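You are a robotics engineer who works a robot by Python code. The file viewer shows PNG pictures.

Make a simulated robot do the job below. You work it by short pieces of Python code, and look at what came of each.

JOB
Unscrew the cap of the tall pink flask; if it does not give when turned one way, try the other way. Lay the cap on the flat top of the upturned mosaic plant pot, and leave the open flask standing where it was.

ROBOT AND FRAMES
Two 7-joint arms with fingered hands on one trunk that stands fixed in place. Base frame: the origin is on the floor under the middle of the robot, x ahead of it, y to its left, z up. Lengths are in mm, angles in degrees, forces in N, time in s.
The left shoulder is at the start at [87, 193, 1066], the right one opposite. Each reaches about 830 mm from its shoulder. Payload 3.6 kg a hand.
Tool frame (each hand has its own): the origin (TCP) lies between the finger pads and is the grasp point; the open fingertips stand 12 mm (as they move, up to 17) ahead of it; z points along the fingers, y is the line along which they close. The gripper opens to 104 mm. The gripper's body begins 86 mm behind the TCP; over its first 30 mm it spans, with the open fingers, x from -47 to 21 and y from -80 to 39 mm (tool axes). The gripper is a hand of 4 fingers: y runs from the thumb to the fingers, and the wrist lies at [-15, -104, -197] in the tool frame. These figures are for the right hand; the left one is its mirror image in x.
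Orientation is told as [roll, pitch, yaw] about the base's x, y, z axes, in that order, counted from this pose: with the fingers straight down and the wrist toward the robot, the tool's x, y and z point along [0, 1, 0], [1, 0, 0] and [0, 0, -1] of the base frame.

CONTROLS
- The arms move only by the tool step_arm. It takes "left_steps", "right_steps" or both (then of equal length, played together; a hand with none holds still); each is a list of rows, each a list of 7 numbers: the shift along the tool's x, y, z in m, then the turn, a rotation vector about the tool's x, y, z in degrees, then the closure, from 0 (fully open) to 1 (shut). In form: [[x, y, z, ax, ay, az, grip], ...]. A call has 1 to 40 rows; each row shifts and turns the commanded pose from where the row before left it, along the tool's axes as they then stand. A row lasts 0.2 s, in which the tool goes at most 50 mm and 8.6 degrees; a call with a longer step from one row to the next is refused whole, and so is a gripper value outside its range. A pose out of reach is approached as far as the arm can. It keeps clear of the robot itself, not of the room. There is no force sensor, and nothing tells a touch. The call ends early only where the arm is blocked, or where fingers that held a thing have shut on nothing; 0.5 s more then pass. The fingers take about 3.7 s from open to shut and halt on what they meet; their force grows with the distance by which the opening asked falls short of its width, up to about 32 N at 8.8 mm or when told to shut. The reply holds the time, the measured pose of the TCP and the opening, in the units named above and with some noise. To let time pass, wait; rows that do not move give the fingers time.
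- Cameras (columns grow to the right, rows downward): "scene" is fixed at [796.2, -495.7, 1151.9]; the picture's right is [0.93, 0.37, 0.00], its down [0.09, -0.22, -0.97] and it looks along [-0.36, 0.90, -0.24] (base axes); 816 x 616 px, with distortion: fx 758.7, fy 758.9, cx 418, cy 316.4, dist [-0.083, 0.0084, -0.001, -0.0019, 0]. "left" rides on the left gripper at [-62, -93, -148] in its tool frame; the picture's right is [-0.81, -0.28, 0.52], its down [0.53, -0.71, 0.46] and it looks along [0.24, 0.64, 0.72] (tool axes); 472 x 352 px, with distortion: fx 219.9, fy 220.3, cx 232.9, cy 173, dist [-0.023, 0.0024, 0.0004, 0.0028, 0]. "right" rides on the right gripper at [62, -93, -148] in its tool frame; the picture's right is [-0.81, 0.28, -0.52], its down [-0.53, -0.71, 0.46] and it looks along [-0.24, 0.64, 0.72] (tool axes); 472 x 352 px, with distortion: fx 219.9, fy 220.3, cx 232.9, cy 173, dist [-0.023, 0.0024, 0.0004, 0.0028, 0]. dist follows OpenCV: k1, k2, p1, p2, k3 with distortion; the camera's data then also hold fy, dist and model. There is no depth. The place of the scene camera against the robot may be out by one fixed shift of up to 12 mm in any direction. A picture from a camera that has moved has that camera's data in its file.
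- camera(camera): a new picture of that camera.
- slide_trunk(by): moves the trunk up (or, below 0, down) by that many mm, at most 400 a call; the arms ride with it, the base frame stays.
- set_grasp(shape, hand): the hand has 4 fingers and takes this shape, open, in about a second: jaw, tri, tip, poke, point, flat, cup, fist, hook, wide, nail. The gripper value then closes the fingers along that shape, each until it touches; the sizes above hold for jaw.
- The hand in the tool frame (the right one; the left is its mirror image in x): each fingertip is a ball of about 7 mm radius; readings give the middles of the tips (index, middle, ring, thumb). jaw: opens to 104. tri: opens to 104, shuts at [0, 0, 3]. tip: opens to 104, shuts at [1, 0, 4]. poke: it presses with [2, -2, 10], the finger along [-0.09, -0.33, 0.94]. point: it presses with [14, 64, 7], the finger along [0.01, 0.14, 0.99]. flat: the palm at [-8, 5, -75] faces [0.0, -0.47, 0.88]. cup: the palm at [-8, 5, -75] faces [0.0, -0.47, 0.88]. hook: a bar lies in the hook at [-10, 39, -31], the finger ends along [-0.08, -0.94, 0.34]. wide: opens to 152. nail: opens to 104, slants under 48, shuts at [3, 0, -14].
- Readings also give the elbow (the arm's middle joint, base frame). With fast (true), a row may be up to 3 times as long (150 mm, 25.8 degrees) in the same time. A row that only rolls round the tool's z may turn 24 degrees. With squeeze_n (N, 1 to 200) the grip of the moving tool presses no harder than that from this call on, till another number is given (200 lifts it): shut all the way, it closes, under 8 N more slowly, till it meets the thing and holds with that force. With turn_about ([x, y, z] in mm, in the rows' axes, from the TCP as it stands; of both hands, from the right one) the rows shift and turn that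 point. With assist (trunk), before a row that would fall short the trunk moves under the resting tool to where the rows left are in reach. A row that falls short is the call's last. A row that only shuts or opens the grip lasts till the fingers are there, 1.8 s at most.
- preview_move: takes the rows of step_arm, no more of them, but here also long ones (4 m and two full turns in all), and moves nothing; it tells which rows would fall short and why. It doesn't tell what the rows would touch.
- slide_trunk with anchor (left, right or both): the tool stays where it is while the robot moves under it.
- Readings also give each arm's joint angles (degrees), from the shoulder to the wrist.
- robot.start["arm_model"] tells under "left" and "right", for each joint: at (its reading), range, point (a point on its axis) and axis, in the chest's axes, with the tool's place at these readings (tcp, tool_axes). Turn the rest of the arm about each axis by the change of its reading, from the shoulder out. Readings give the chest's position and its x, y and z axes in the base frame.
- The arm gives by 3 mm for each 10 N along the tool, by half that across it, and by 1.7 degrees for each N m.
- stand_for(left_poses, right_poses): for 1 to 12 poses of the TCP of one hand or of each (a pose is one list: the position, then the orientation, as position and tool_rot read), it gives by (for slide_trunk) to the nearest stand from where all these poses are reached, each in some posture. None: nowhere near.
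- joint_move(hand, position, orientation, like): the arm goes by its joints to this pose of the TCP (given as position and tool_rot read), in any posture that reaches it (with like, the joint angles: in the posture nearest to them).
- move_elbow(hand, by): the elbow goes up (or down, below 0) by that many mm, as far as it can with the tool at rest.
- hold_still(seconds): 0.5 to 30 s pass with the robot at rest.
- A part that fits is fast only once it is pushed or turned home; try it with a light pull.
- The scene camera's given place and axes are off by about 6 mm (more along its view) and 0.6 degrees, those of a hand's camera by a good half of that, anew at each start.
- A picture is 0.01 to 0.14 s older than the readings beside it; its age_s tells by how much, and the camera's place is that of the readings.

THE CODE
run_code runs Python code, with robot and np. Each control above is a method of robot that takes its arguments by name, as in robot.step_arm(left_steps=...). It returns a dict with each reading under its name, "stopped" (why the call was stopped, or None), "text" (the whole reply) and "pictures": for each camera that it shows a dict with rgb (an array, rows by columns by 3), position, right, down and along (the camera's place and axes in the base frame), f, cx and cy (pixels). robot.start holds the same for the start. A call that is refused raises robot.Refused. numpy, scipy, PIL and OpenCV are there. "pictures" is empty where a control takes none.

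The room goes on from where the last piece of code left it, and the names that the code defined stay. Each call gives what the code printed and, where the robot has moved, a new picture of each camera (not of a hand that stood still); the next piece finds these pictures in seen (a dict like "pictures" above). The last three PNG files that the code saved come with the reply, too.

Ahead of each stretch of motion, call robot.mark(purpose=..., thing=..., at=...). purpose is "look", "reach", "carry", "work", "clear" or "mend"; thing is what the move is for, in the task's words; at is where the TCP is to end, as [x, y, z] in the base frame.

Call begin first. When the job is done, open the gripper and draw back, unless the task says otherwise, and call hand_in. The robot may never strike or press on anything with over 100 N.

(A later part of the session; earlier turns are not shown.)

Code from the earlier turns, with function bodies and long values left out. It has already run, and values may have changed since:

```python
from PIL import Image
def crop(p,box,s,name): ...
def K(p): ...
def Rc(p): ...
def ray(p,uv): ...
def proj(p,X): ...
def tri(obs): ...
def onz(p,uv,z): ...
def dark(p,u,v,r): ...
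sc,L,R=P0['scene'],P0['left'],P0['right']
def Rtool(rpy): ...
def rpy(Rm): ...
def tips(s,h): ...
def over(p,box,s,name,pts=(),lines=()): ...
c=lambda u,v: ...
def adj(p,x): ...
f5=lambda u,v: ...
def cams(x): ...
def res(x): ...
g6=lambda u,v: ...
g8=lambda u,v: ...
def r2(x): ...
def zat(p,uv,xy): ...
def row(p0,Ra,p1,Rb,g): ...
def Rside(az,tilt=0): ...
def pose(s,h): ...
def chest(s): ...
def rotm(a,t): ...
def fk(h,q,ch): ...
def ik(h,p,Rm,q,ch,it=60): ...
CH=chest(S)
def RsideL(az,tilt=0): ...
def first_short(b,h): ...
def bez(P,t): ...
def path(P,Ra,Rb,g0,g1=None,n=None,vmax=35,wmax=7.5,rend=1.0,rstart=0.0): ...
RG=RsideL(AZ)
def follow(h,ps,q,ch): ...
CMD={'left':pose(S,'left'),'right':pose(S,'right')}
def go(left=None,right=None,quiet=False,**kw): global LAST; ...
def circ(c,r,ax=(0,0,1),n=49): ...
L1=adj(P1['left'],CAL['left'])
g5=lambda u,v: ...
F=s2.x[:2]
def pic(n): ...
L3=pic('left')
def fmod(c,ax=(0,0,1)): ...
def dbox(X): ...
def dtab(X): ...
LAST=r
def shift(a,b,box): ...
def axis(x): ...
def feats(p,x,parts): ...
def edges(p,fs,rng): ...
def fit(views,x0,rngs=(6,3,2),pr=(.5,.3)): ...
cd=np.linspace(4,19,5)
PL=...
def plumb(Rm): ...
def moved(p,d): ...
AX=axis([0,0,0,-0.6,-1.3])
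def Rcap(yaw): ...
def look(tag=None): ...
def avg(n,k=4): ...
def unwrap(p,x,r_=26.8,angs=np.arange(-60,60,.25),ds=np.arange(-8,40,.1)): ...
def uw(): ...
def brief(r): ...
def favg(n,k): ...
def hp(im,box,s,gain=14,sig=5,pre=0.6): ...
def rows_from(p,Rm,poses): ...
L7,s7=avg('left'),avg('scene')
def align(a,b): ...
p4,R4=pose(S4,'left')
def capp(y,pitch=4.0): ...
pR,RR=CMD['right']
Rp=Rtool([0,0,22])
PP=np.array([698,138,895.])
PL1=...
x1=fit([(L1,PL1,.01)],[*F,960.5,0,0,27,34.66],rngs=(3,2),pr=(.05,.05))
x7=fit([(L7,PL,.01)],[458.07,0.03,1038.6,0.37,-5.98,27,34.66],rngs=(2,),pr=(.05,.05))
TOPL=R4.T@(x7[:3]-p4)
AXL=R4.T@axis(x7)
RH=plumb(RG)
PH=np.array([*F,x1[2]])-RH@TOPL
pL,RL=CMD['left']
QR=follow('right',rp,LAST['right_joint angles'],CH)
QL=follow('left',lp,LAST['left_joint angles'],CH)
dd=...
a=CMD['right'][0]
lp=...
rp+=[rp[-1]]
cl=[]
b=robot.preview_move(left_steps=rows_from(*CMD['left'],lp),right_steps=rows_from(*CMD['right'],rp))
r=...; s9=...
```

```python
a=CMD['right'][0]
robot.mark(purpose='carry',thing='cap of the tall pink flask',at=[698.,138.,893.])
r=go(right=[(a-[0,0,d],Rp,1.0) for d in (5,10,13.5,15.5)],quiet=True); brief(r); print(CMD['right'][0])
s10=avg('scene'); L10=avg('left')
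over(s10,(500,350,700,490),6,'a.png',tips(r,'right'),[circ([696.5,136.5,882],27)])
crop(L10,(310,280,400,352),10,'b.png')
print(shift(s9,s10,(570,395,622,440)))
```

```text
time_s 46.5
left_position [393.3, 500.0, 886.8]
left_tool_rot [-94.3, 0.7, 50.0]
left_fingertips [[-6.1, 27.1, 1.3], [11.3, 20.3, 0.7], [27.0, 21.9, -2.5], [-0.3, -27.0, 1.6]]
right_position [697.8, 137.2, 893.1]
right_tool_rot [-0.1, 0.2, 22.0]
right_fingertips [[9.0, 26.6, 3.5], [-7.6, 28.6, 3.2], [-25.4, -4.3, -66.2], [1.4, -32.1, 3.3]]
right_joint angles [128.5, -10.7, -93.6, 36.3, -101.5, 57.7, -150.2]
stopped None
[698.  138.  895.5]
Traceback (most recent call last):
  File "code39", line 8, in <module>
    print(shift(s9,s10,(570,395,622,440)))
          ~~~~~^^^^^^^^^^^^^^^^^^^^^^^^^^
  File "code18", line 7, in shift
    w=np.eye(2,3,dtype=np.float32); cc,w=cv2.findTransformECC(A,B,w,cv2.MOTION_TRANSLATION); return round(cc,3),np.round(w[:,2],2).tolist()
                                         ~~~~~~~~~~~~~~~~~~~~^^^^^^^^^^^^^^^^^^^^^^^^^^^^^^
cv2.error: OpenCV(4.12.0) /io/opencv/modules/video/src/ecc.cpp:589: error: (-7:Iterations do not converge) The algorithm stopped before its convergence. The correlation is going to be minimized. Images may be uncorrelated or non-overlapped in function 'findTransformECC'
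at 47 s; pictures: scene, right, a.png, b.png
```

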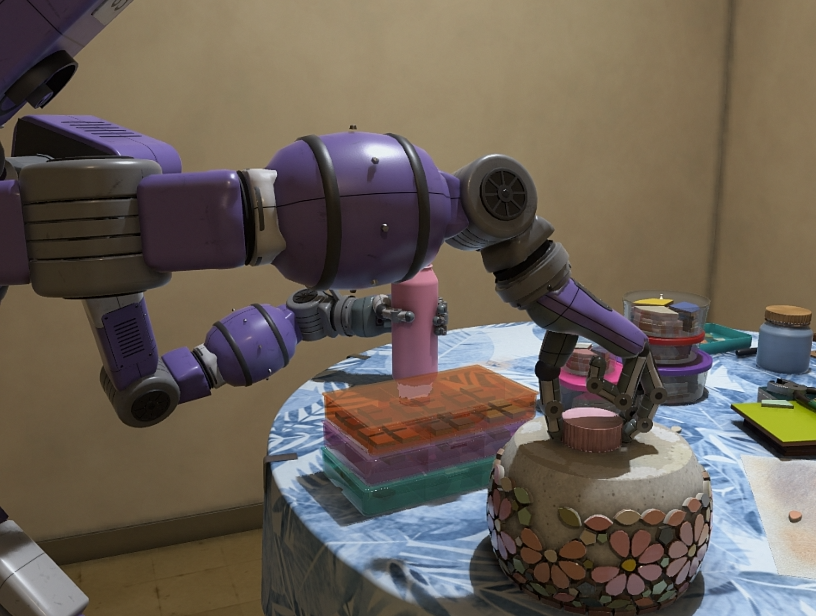

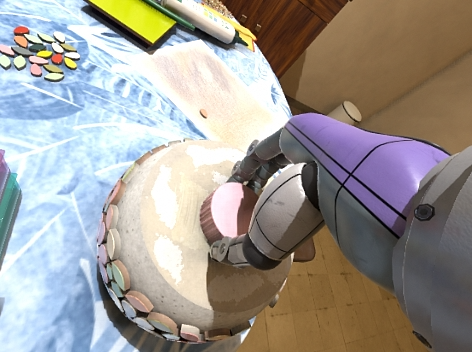

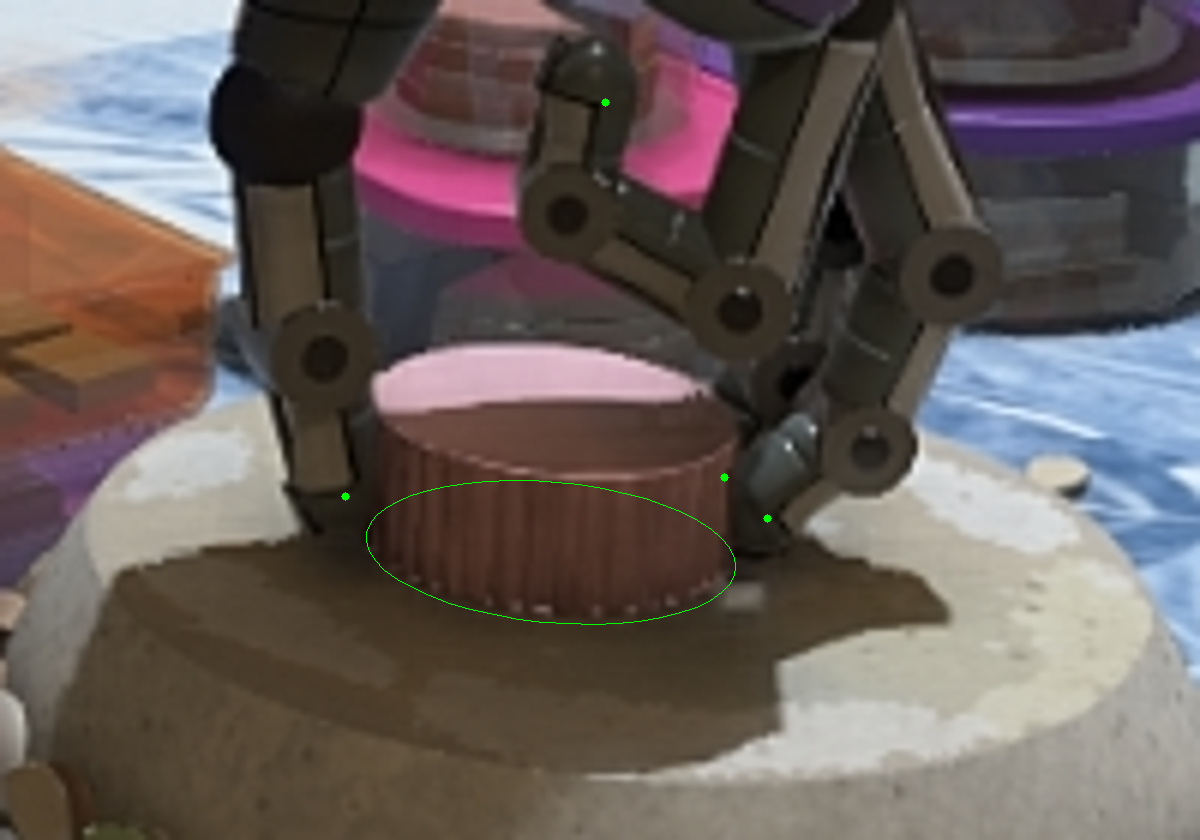

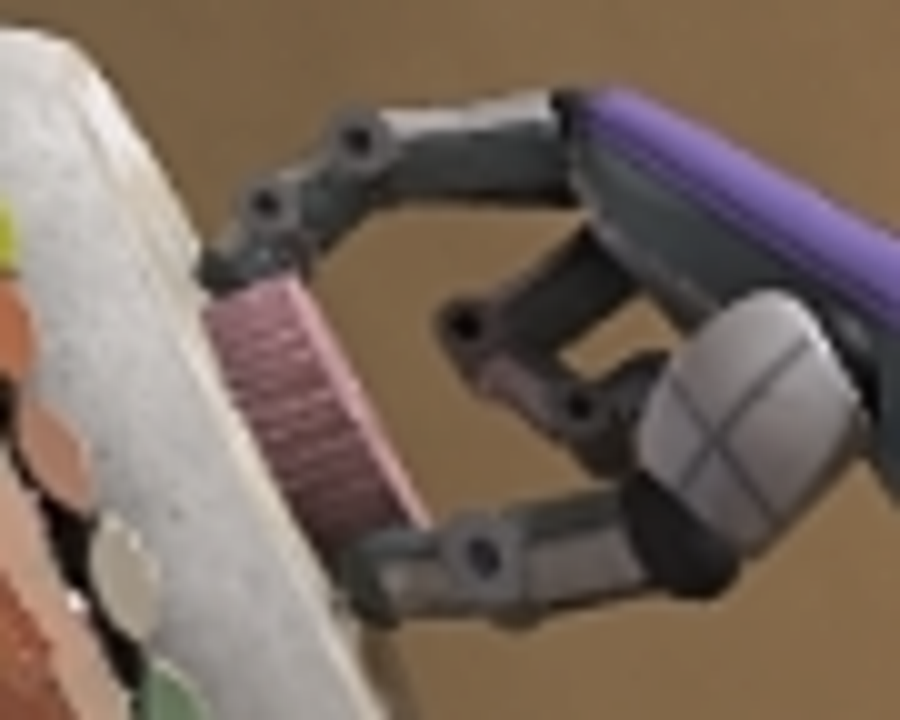

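```python
a=CMD['right'][0]; END=np.array([590,40,1060.])
ps=[(a,Rp,0.27)]+path([a,a+[0,0,110],END],Rp,Rp,0.27,0.0,vmax=32)
b=robot.preview_move(right_steps=rows_from(*CMD['right'],ps)); print(b['text'],[p[0].round().tolist() for p in ps[:4]])
if 'every row' in b['text']:
    robot.mark(purpose='clear',thing='cap of the tall pink flask',at=[float(v) for v in END])
    r=go(right=ps,quiet=True); brief(r); S7=r
    s11,L11=avg('scene'),avg('left'); p_,R_=pose(r,'left')
    print('top',p_+R_@TOPL,'tilt',np.degrees((R_@AXL)[:2]))
    Image.fromarray(np.hstack([np.array(Image.fromarray(p['rgb']).crop((360,230,470,410)).resize((660,1080),Image.BICUBIC)) for p in (sc,s11)])).save('a.png')
```

```text
every row is in reach
right fingertips at the last pose, as now bent (base frame): [[611.0, 57.0, 1054.0], [619.0, 42.0, 1054.0], [595.0, 14.0, 1125.0], [560.0, 28.0, 1056.0]] [[698.0, 138.0, 896.0], [698.0, 138.0, 905.0], [696.0, 136.0, 925.0], [690.0, 130.0, 953.0]]
time_s 50.4
left_position [393.4, 500.0, 886.8]
left_tool_rot [-94.3, 0.7, 50.0]
left_fingertips [[-6.1, 27.1, 1.3], [11.3, 20.3, 0.7], [27.0, 21.9, -2.5], [-1.2, -26.5, 1.0]]
right_position [590.5, 38.9, 1059.3]
right_tool_rot [-0.1, 0.3, 22.0]
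right_fingertips [[9.0, 58.3, 3.2], [-9.3, 58.9, 4.6], [-24.7, -6.8, -54.9], [-0.2, -59.0, 1.9]]
right_joint angles [146.9, 18.2, -86.7, 83.1, -95.8, 76.4, -133.9]
stopped None
top [364.9 523.  976.6] tilt [-0.1  0.1]
at 50 s; pictures: scene, right, a.png
```

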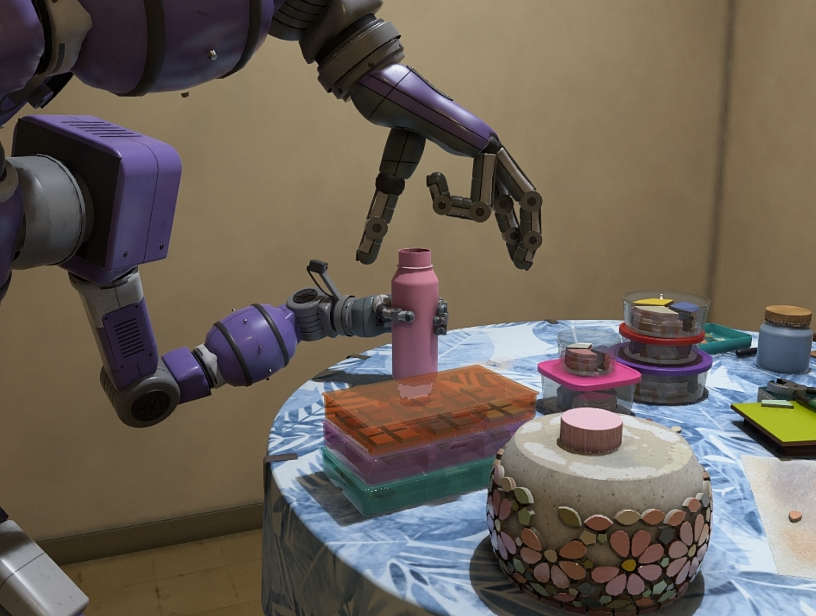

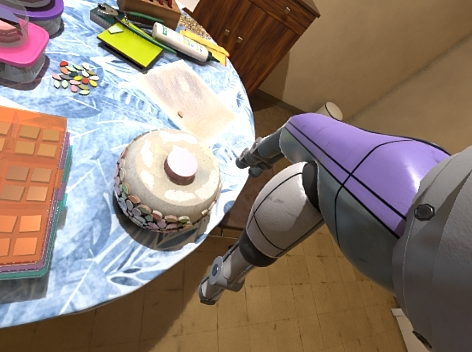

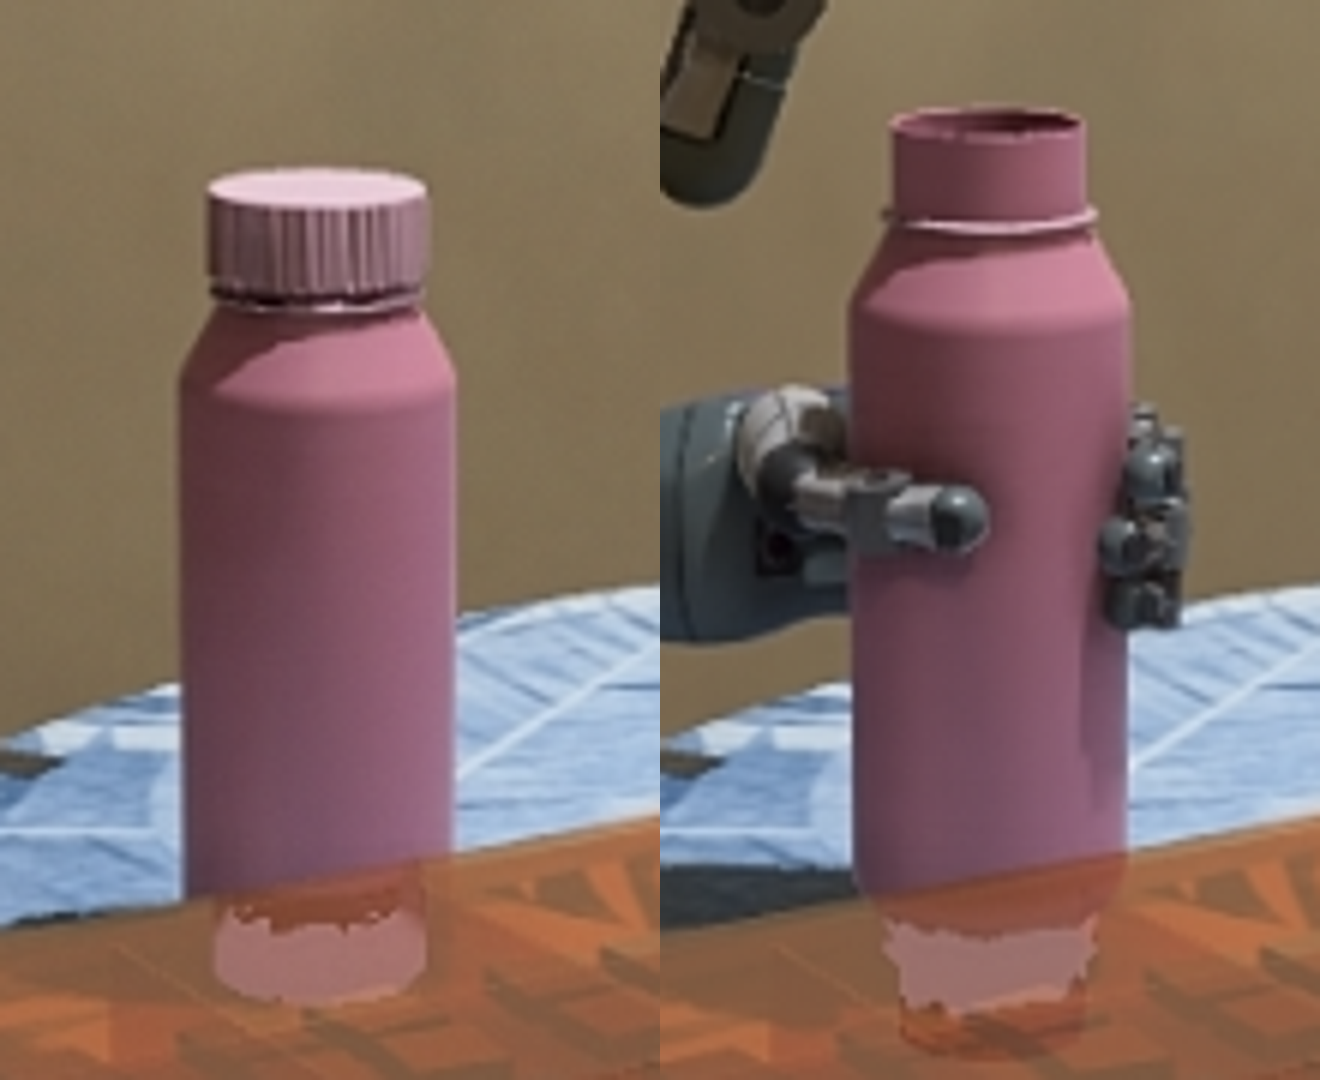

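```python
a=CMD['left'][0]; d=np.array([-2.3,-0.9,-20.5])
robot.mark(purpose='carry',thing='tall pink flask',at=[float(v) for v in a+d])
r=go(left=[(a+d*[min(1,f*1.5),min(1,f*1.5),f],RH,1.0) for f in (.2,.5,.75,.9,1)],quiet=True); brief(r); print(a+d)
s12,L12=avg('scene'),avg('left')
Image.fromarray(np.hstack([np.array(Image.fromarray(p['rgb']).crop((360,230,470,410)).resize((660,1080),Image.BICUBIC)) for p in (sc,s12)])).save('a.png')
print(shift(L11,L12,(262,105,335,190)))
```

```text
time_s 51.8
left_position [391.1, 499.4, 868.6]
left_tool_rot [-94.3, 0.7, 50.0]
left_fingertips [[-6.1, 27.1, 1.3], [11.3, 20.3, 0.7], [27.0, 21.9, -2.5], [-1.2, -26.5, 1.0]]
right_position [590.4, 39.0, 1059.3]
right_tool_rot [-0.1, 0.3, 22.0]
right_fingertips [[9.0, 58.3, 3.2], [-9.3, 58.9, 4.6], [-24.7, -6.8, -54.9], [-0.2, -59.0, 1.9]]
right_joint angles [146.9, 18.1, -86.7, 83.0, -95.8, 76.4, -134.0]
stopped None
[391.9 498.1 867.9]
(0.982, [0.20000000298023224, -0.14000000059604645])
at 52 s; pictures: scene, left, a.png
```

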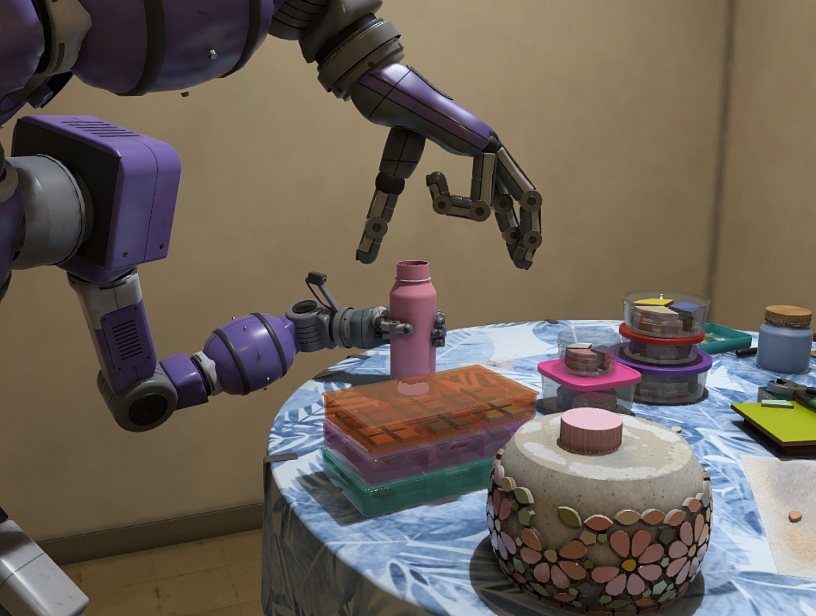

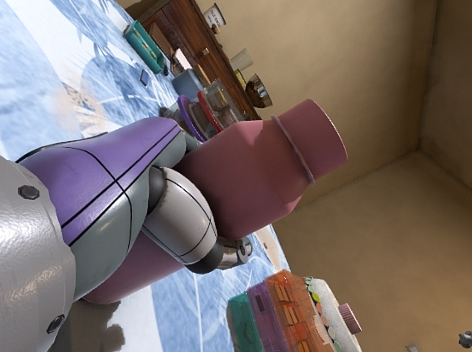

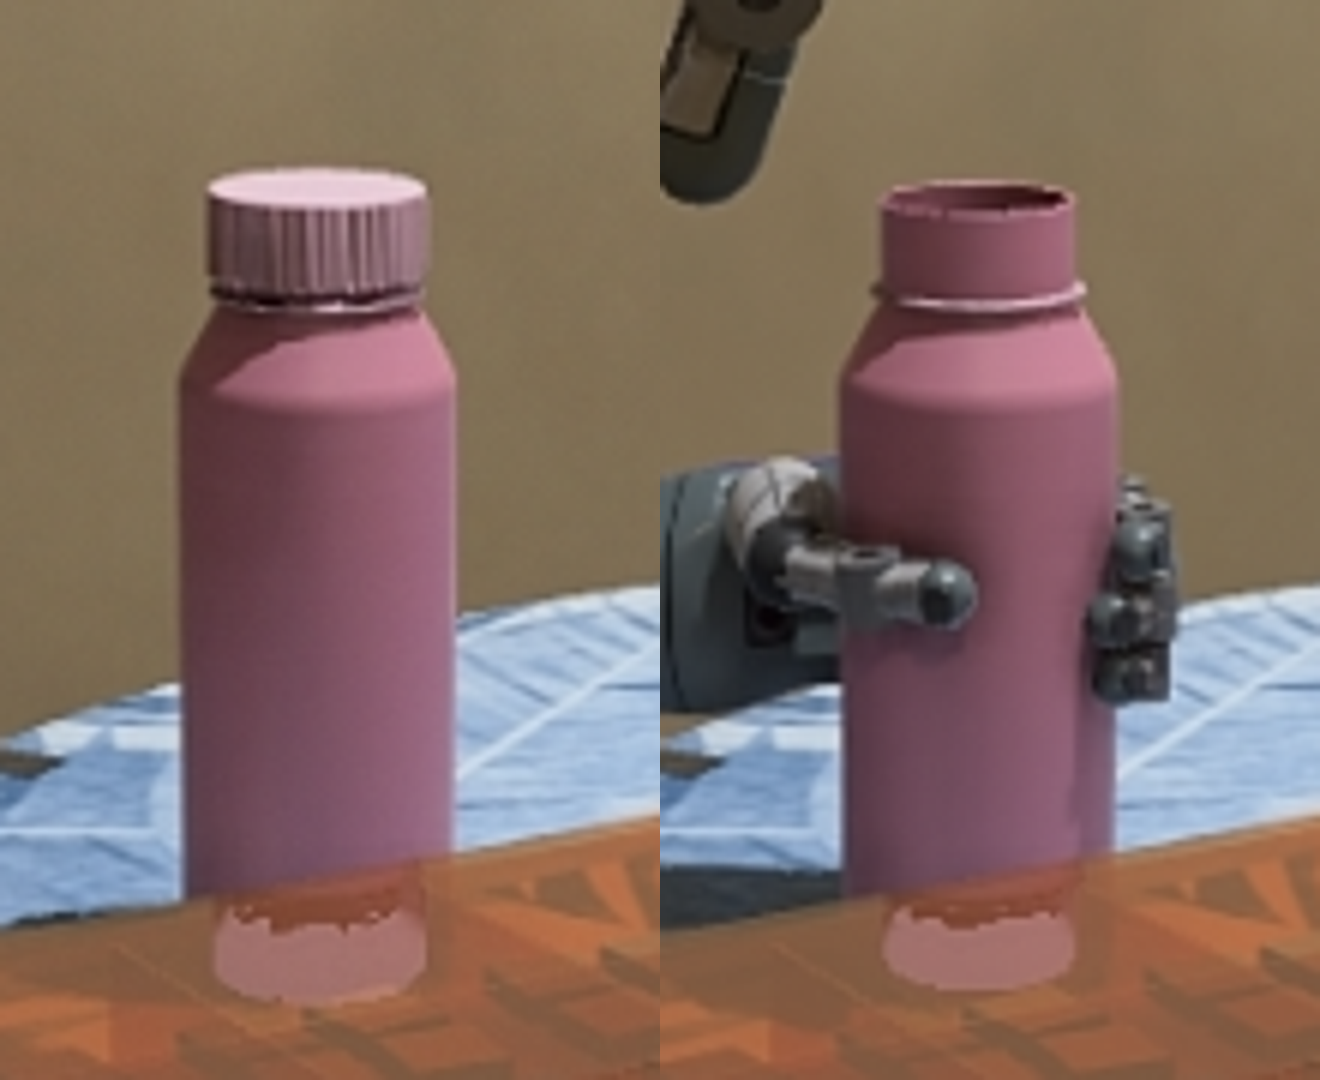

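```python
a=CMD['left'][0]; z=RG[:,2]; END=a-z*150+[0,0,60]
ps=[(a,RH,0.0),(a-z*2,RH,0.0)]+path([a-z*2,a-z*110,END],RH,RH,0.0,vmax=24)
b=robot.preview_move(left_steps=rows_from(*CMD['left'],ps)); print(b['text'])
if 'every row' in b['text']:
    robot.mark(purpose='clear',thing='tall pink flask',at=[float(v) for v in END])
    r=go(left=ps[:1],quiet=True); print(r['left_gripper_width'],r['left_fingertips'])
    if r['left_gripper_width']>90:
        r=go(left=ps[1:],quiet=True); brief(r)
    s13=avg('scene')
    Image.fromarray(np.vstack([np.array(Image.fromarray(p['rgb']).crop((250,240,816,616)).resize((1132,752),Image.BICUBIC)) for p in (sc,s13)])).save('a.png')
```

```text
every row is in reach
left fingertips at the last pose, as now bent (base frame): [[295.0, 615.0, 933.0], [289.0, 610.0, 916.0], [290.0, 612.0, 900.0], [259.0, 574.0, 929.0]]
101.2 [[-6.3, 58.2, 3.3], [10.5, 58.8, 4.5], [27.3, 59.5, -0.9], [0.0, -59.8, 1.9]]
time_s 59.3
left_position [274.8, 596.1, 927.7]
left_tool_rot [-94.0, 0.6, 50.1]
left_fingertips [[-6.4, 59.6, 3.0], [10.5, 58.8, 4.5], [27.3, 59.5, -0.9], [0.0, -59.8, 1.9]]
right_position [590.2, 38.8, 1059.4]
right_tool_rot [-0.1, 0.3, 22.0]
right_fingertips [[9.0, 58.3, 3.2], [-9.3, 58.9, 4.6], [-24.7, -6.8, -54.9], [-0.2, -59.0, 1.9]]
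right_joint angles [146.9, 18.1, -86.7, 83.0, -95.8, 76.4, -134.0]
stopped None
at 59 s; pictures: scene, left, a.png
```

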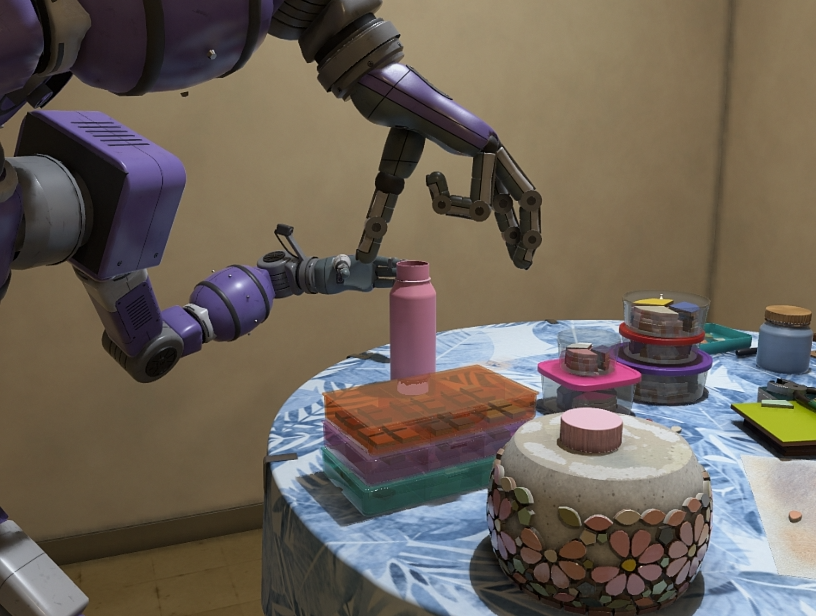

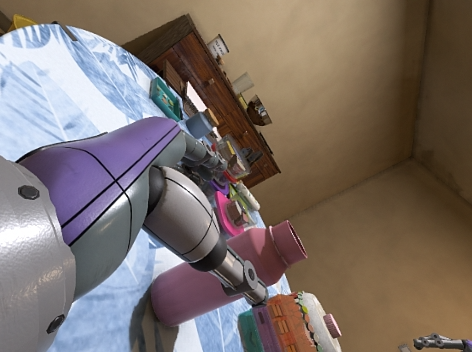

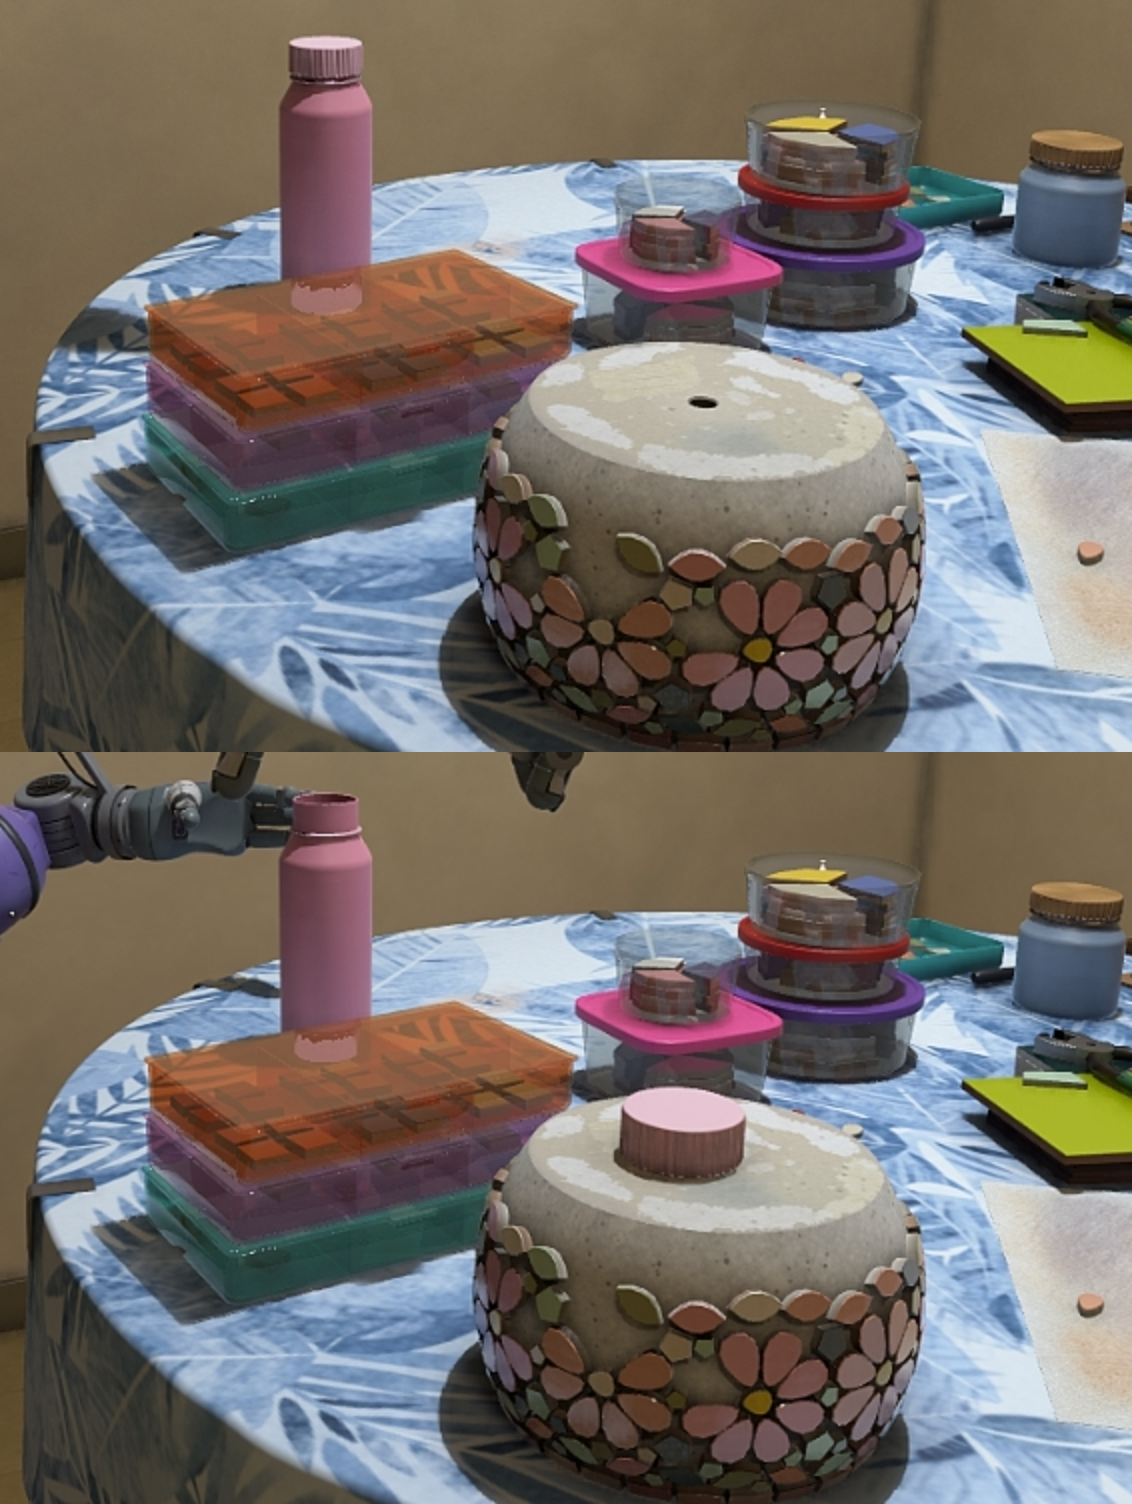

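Request:
hand_in()

```text
Handed in.
```

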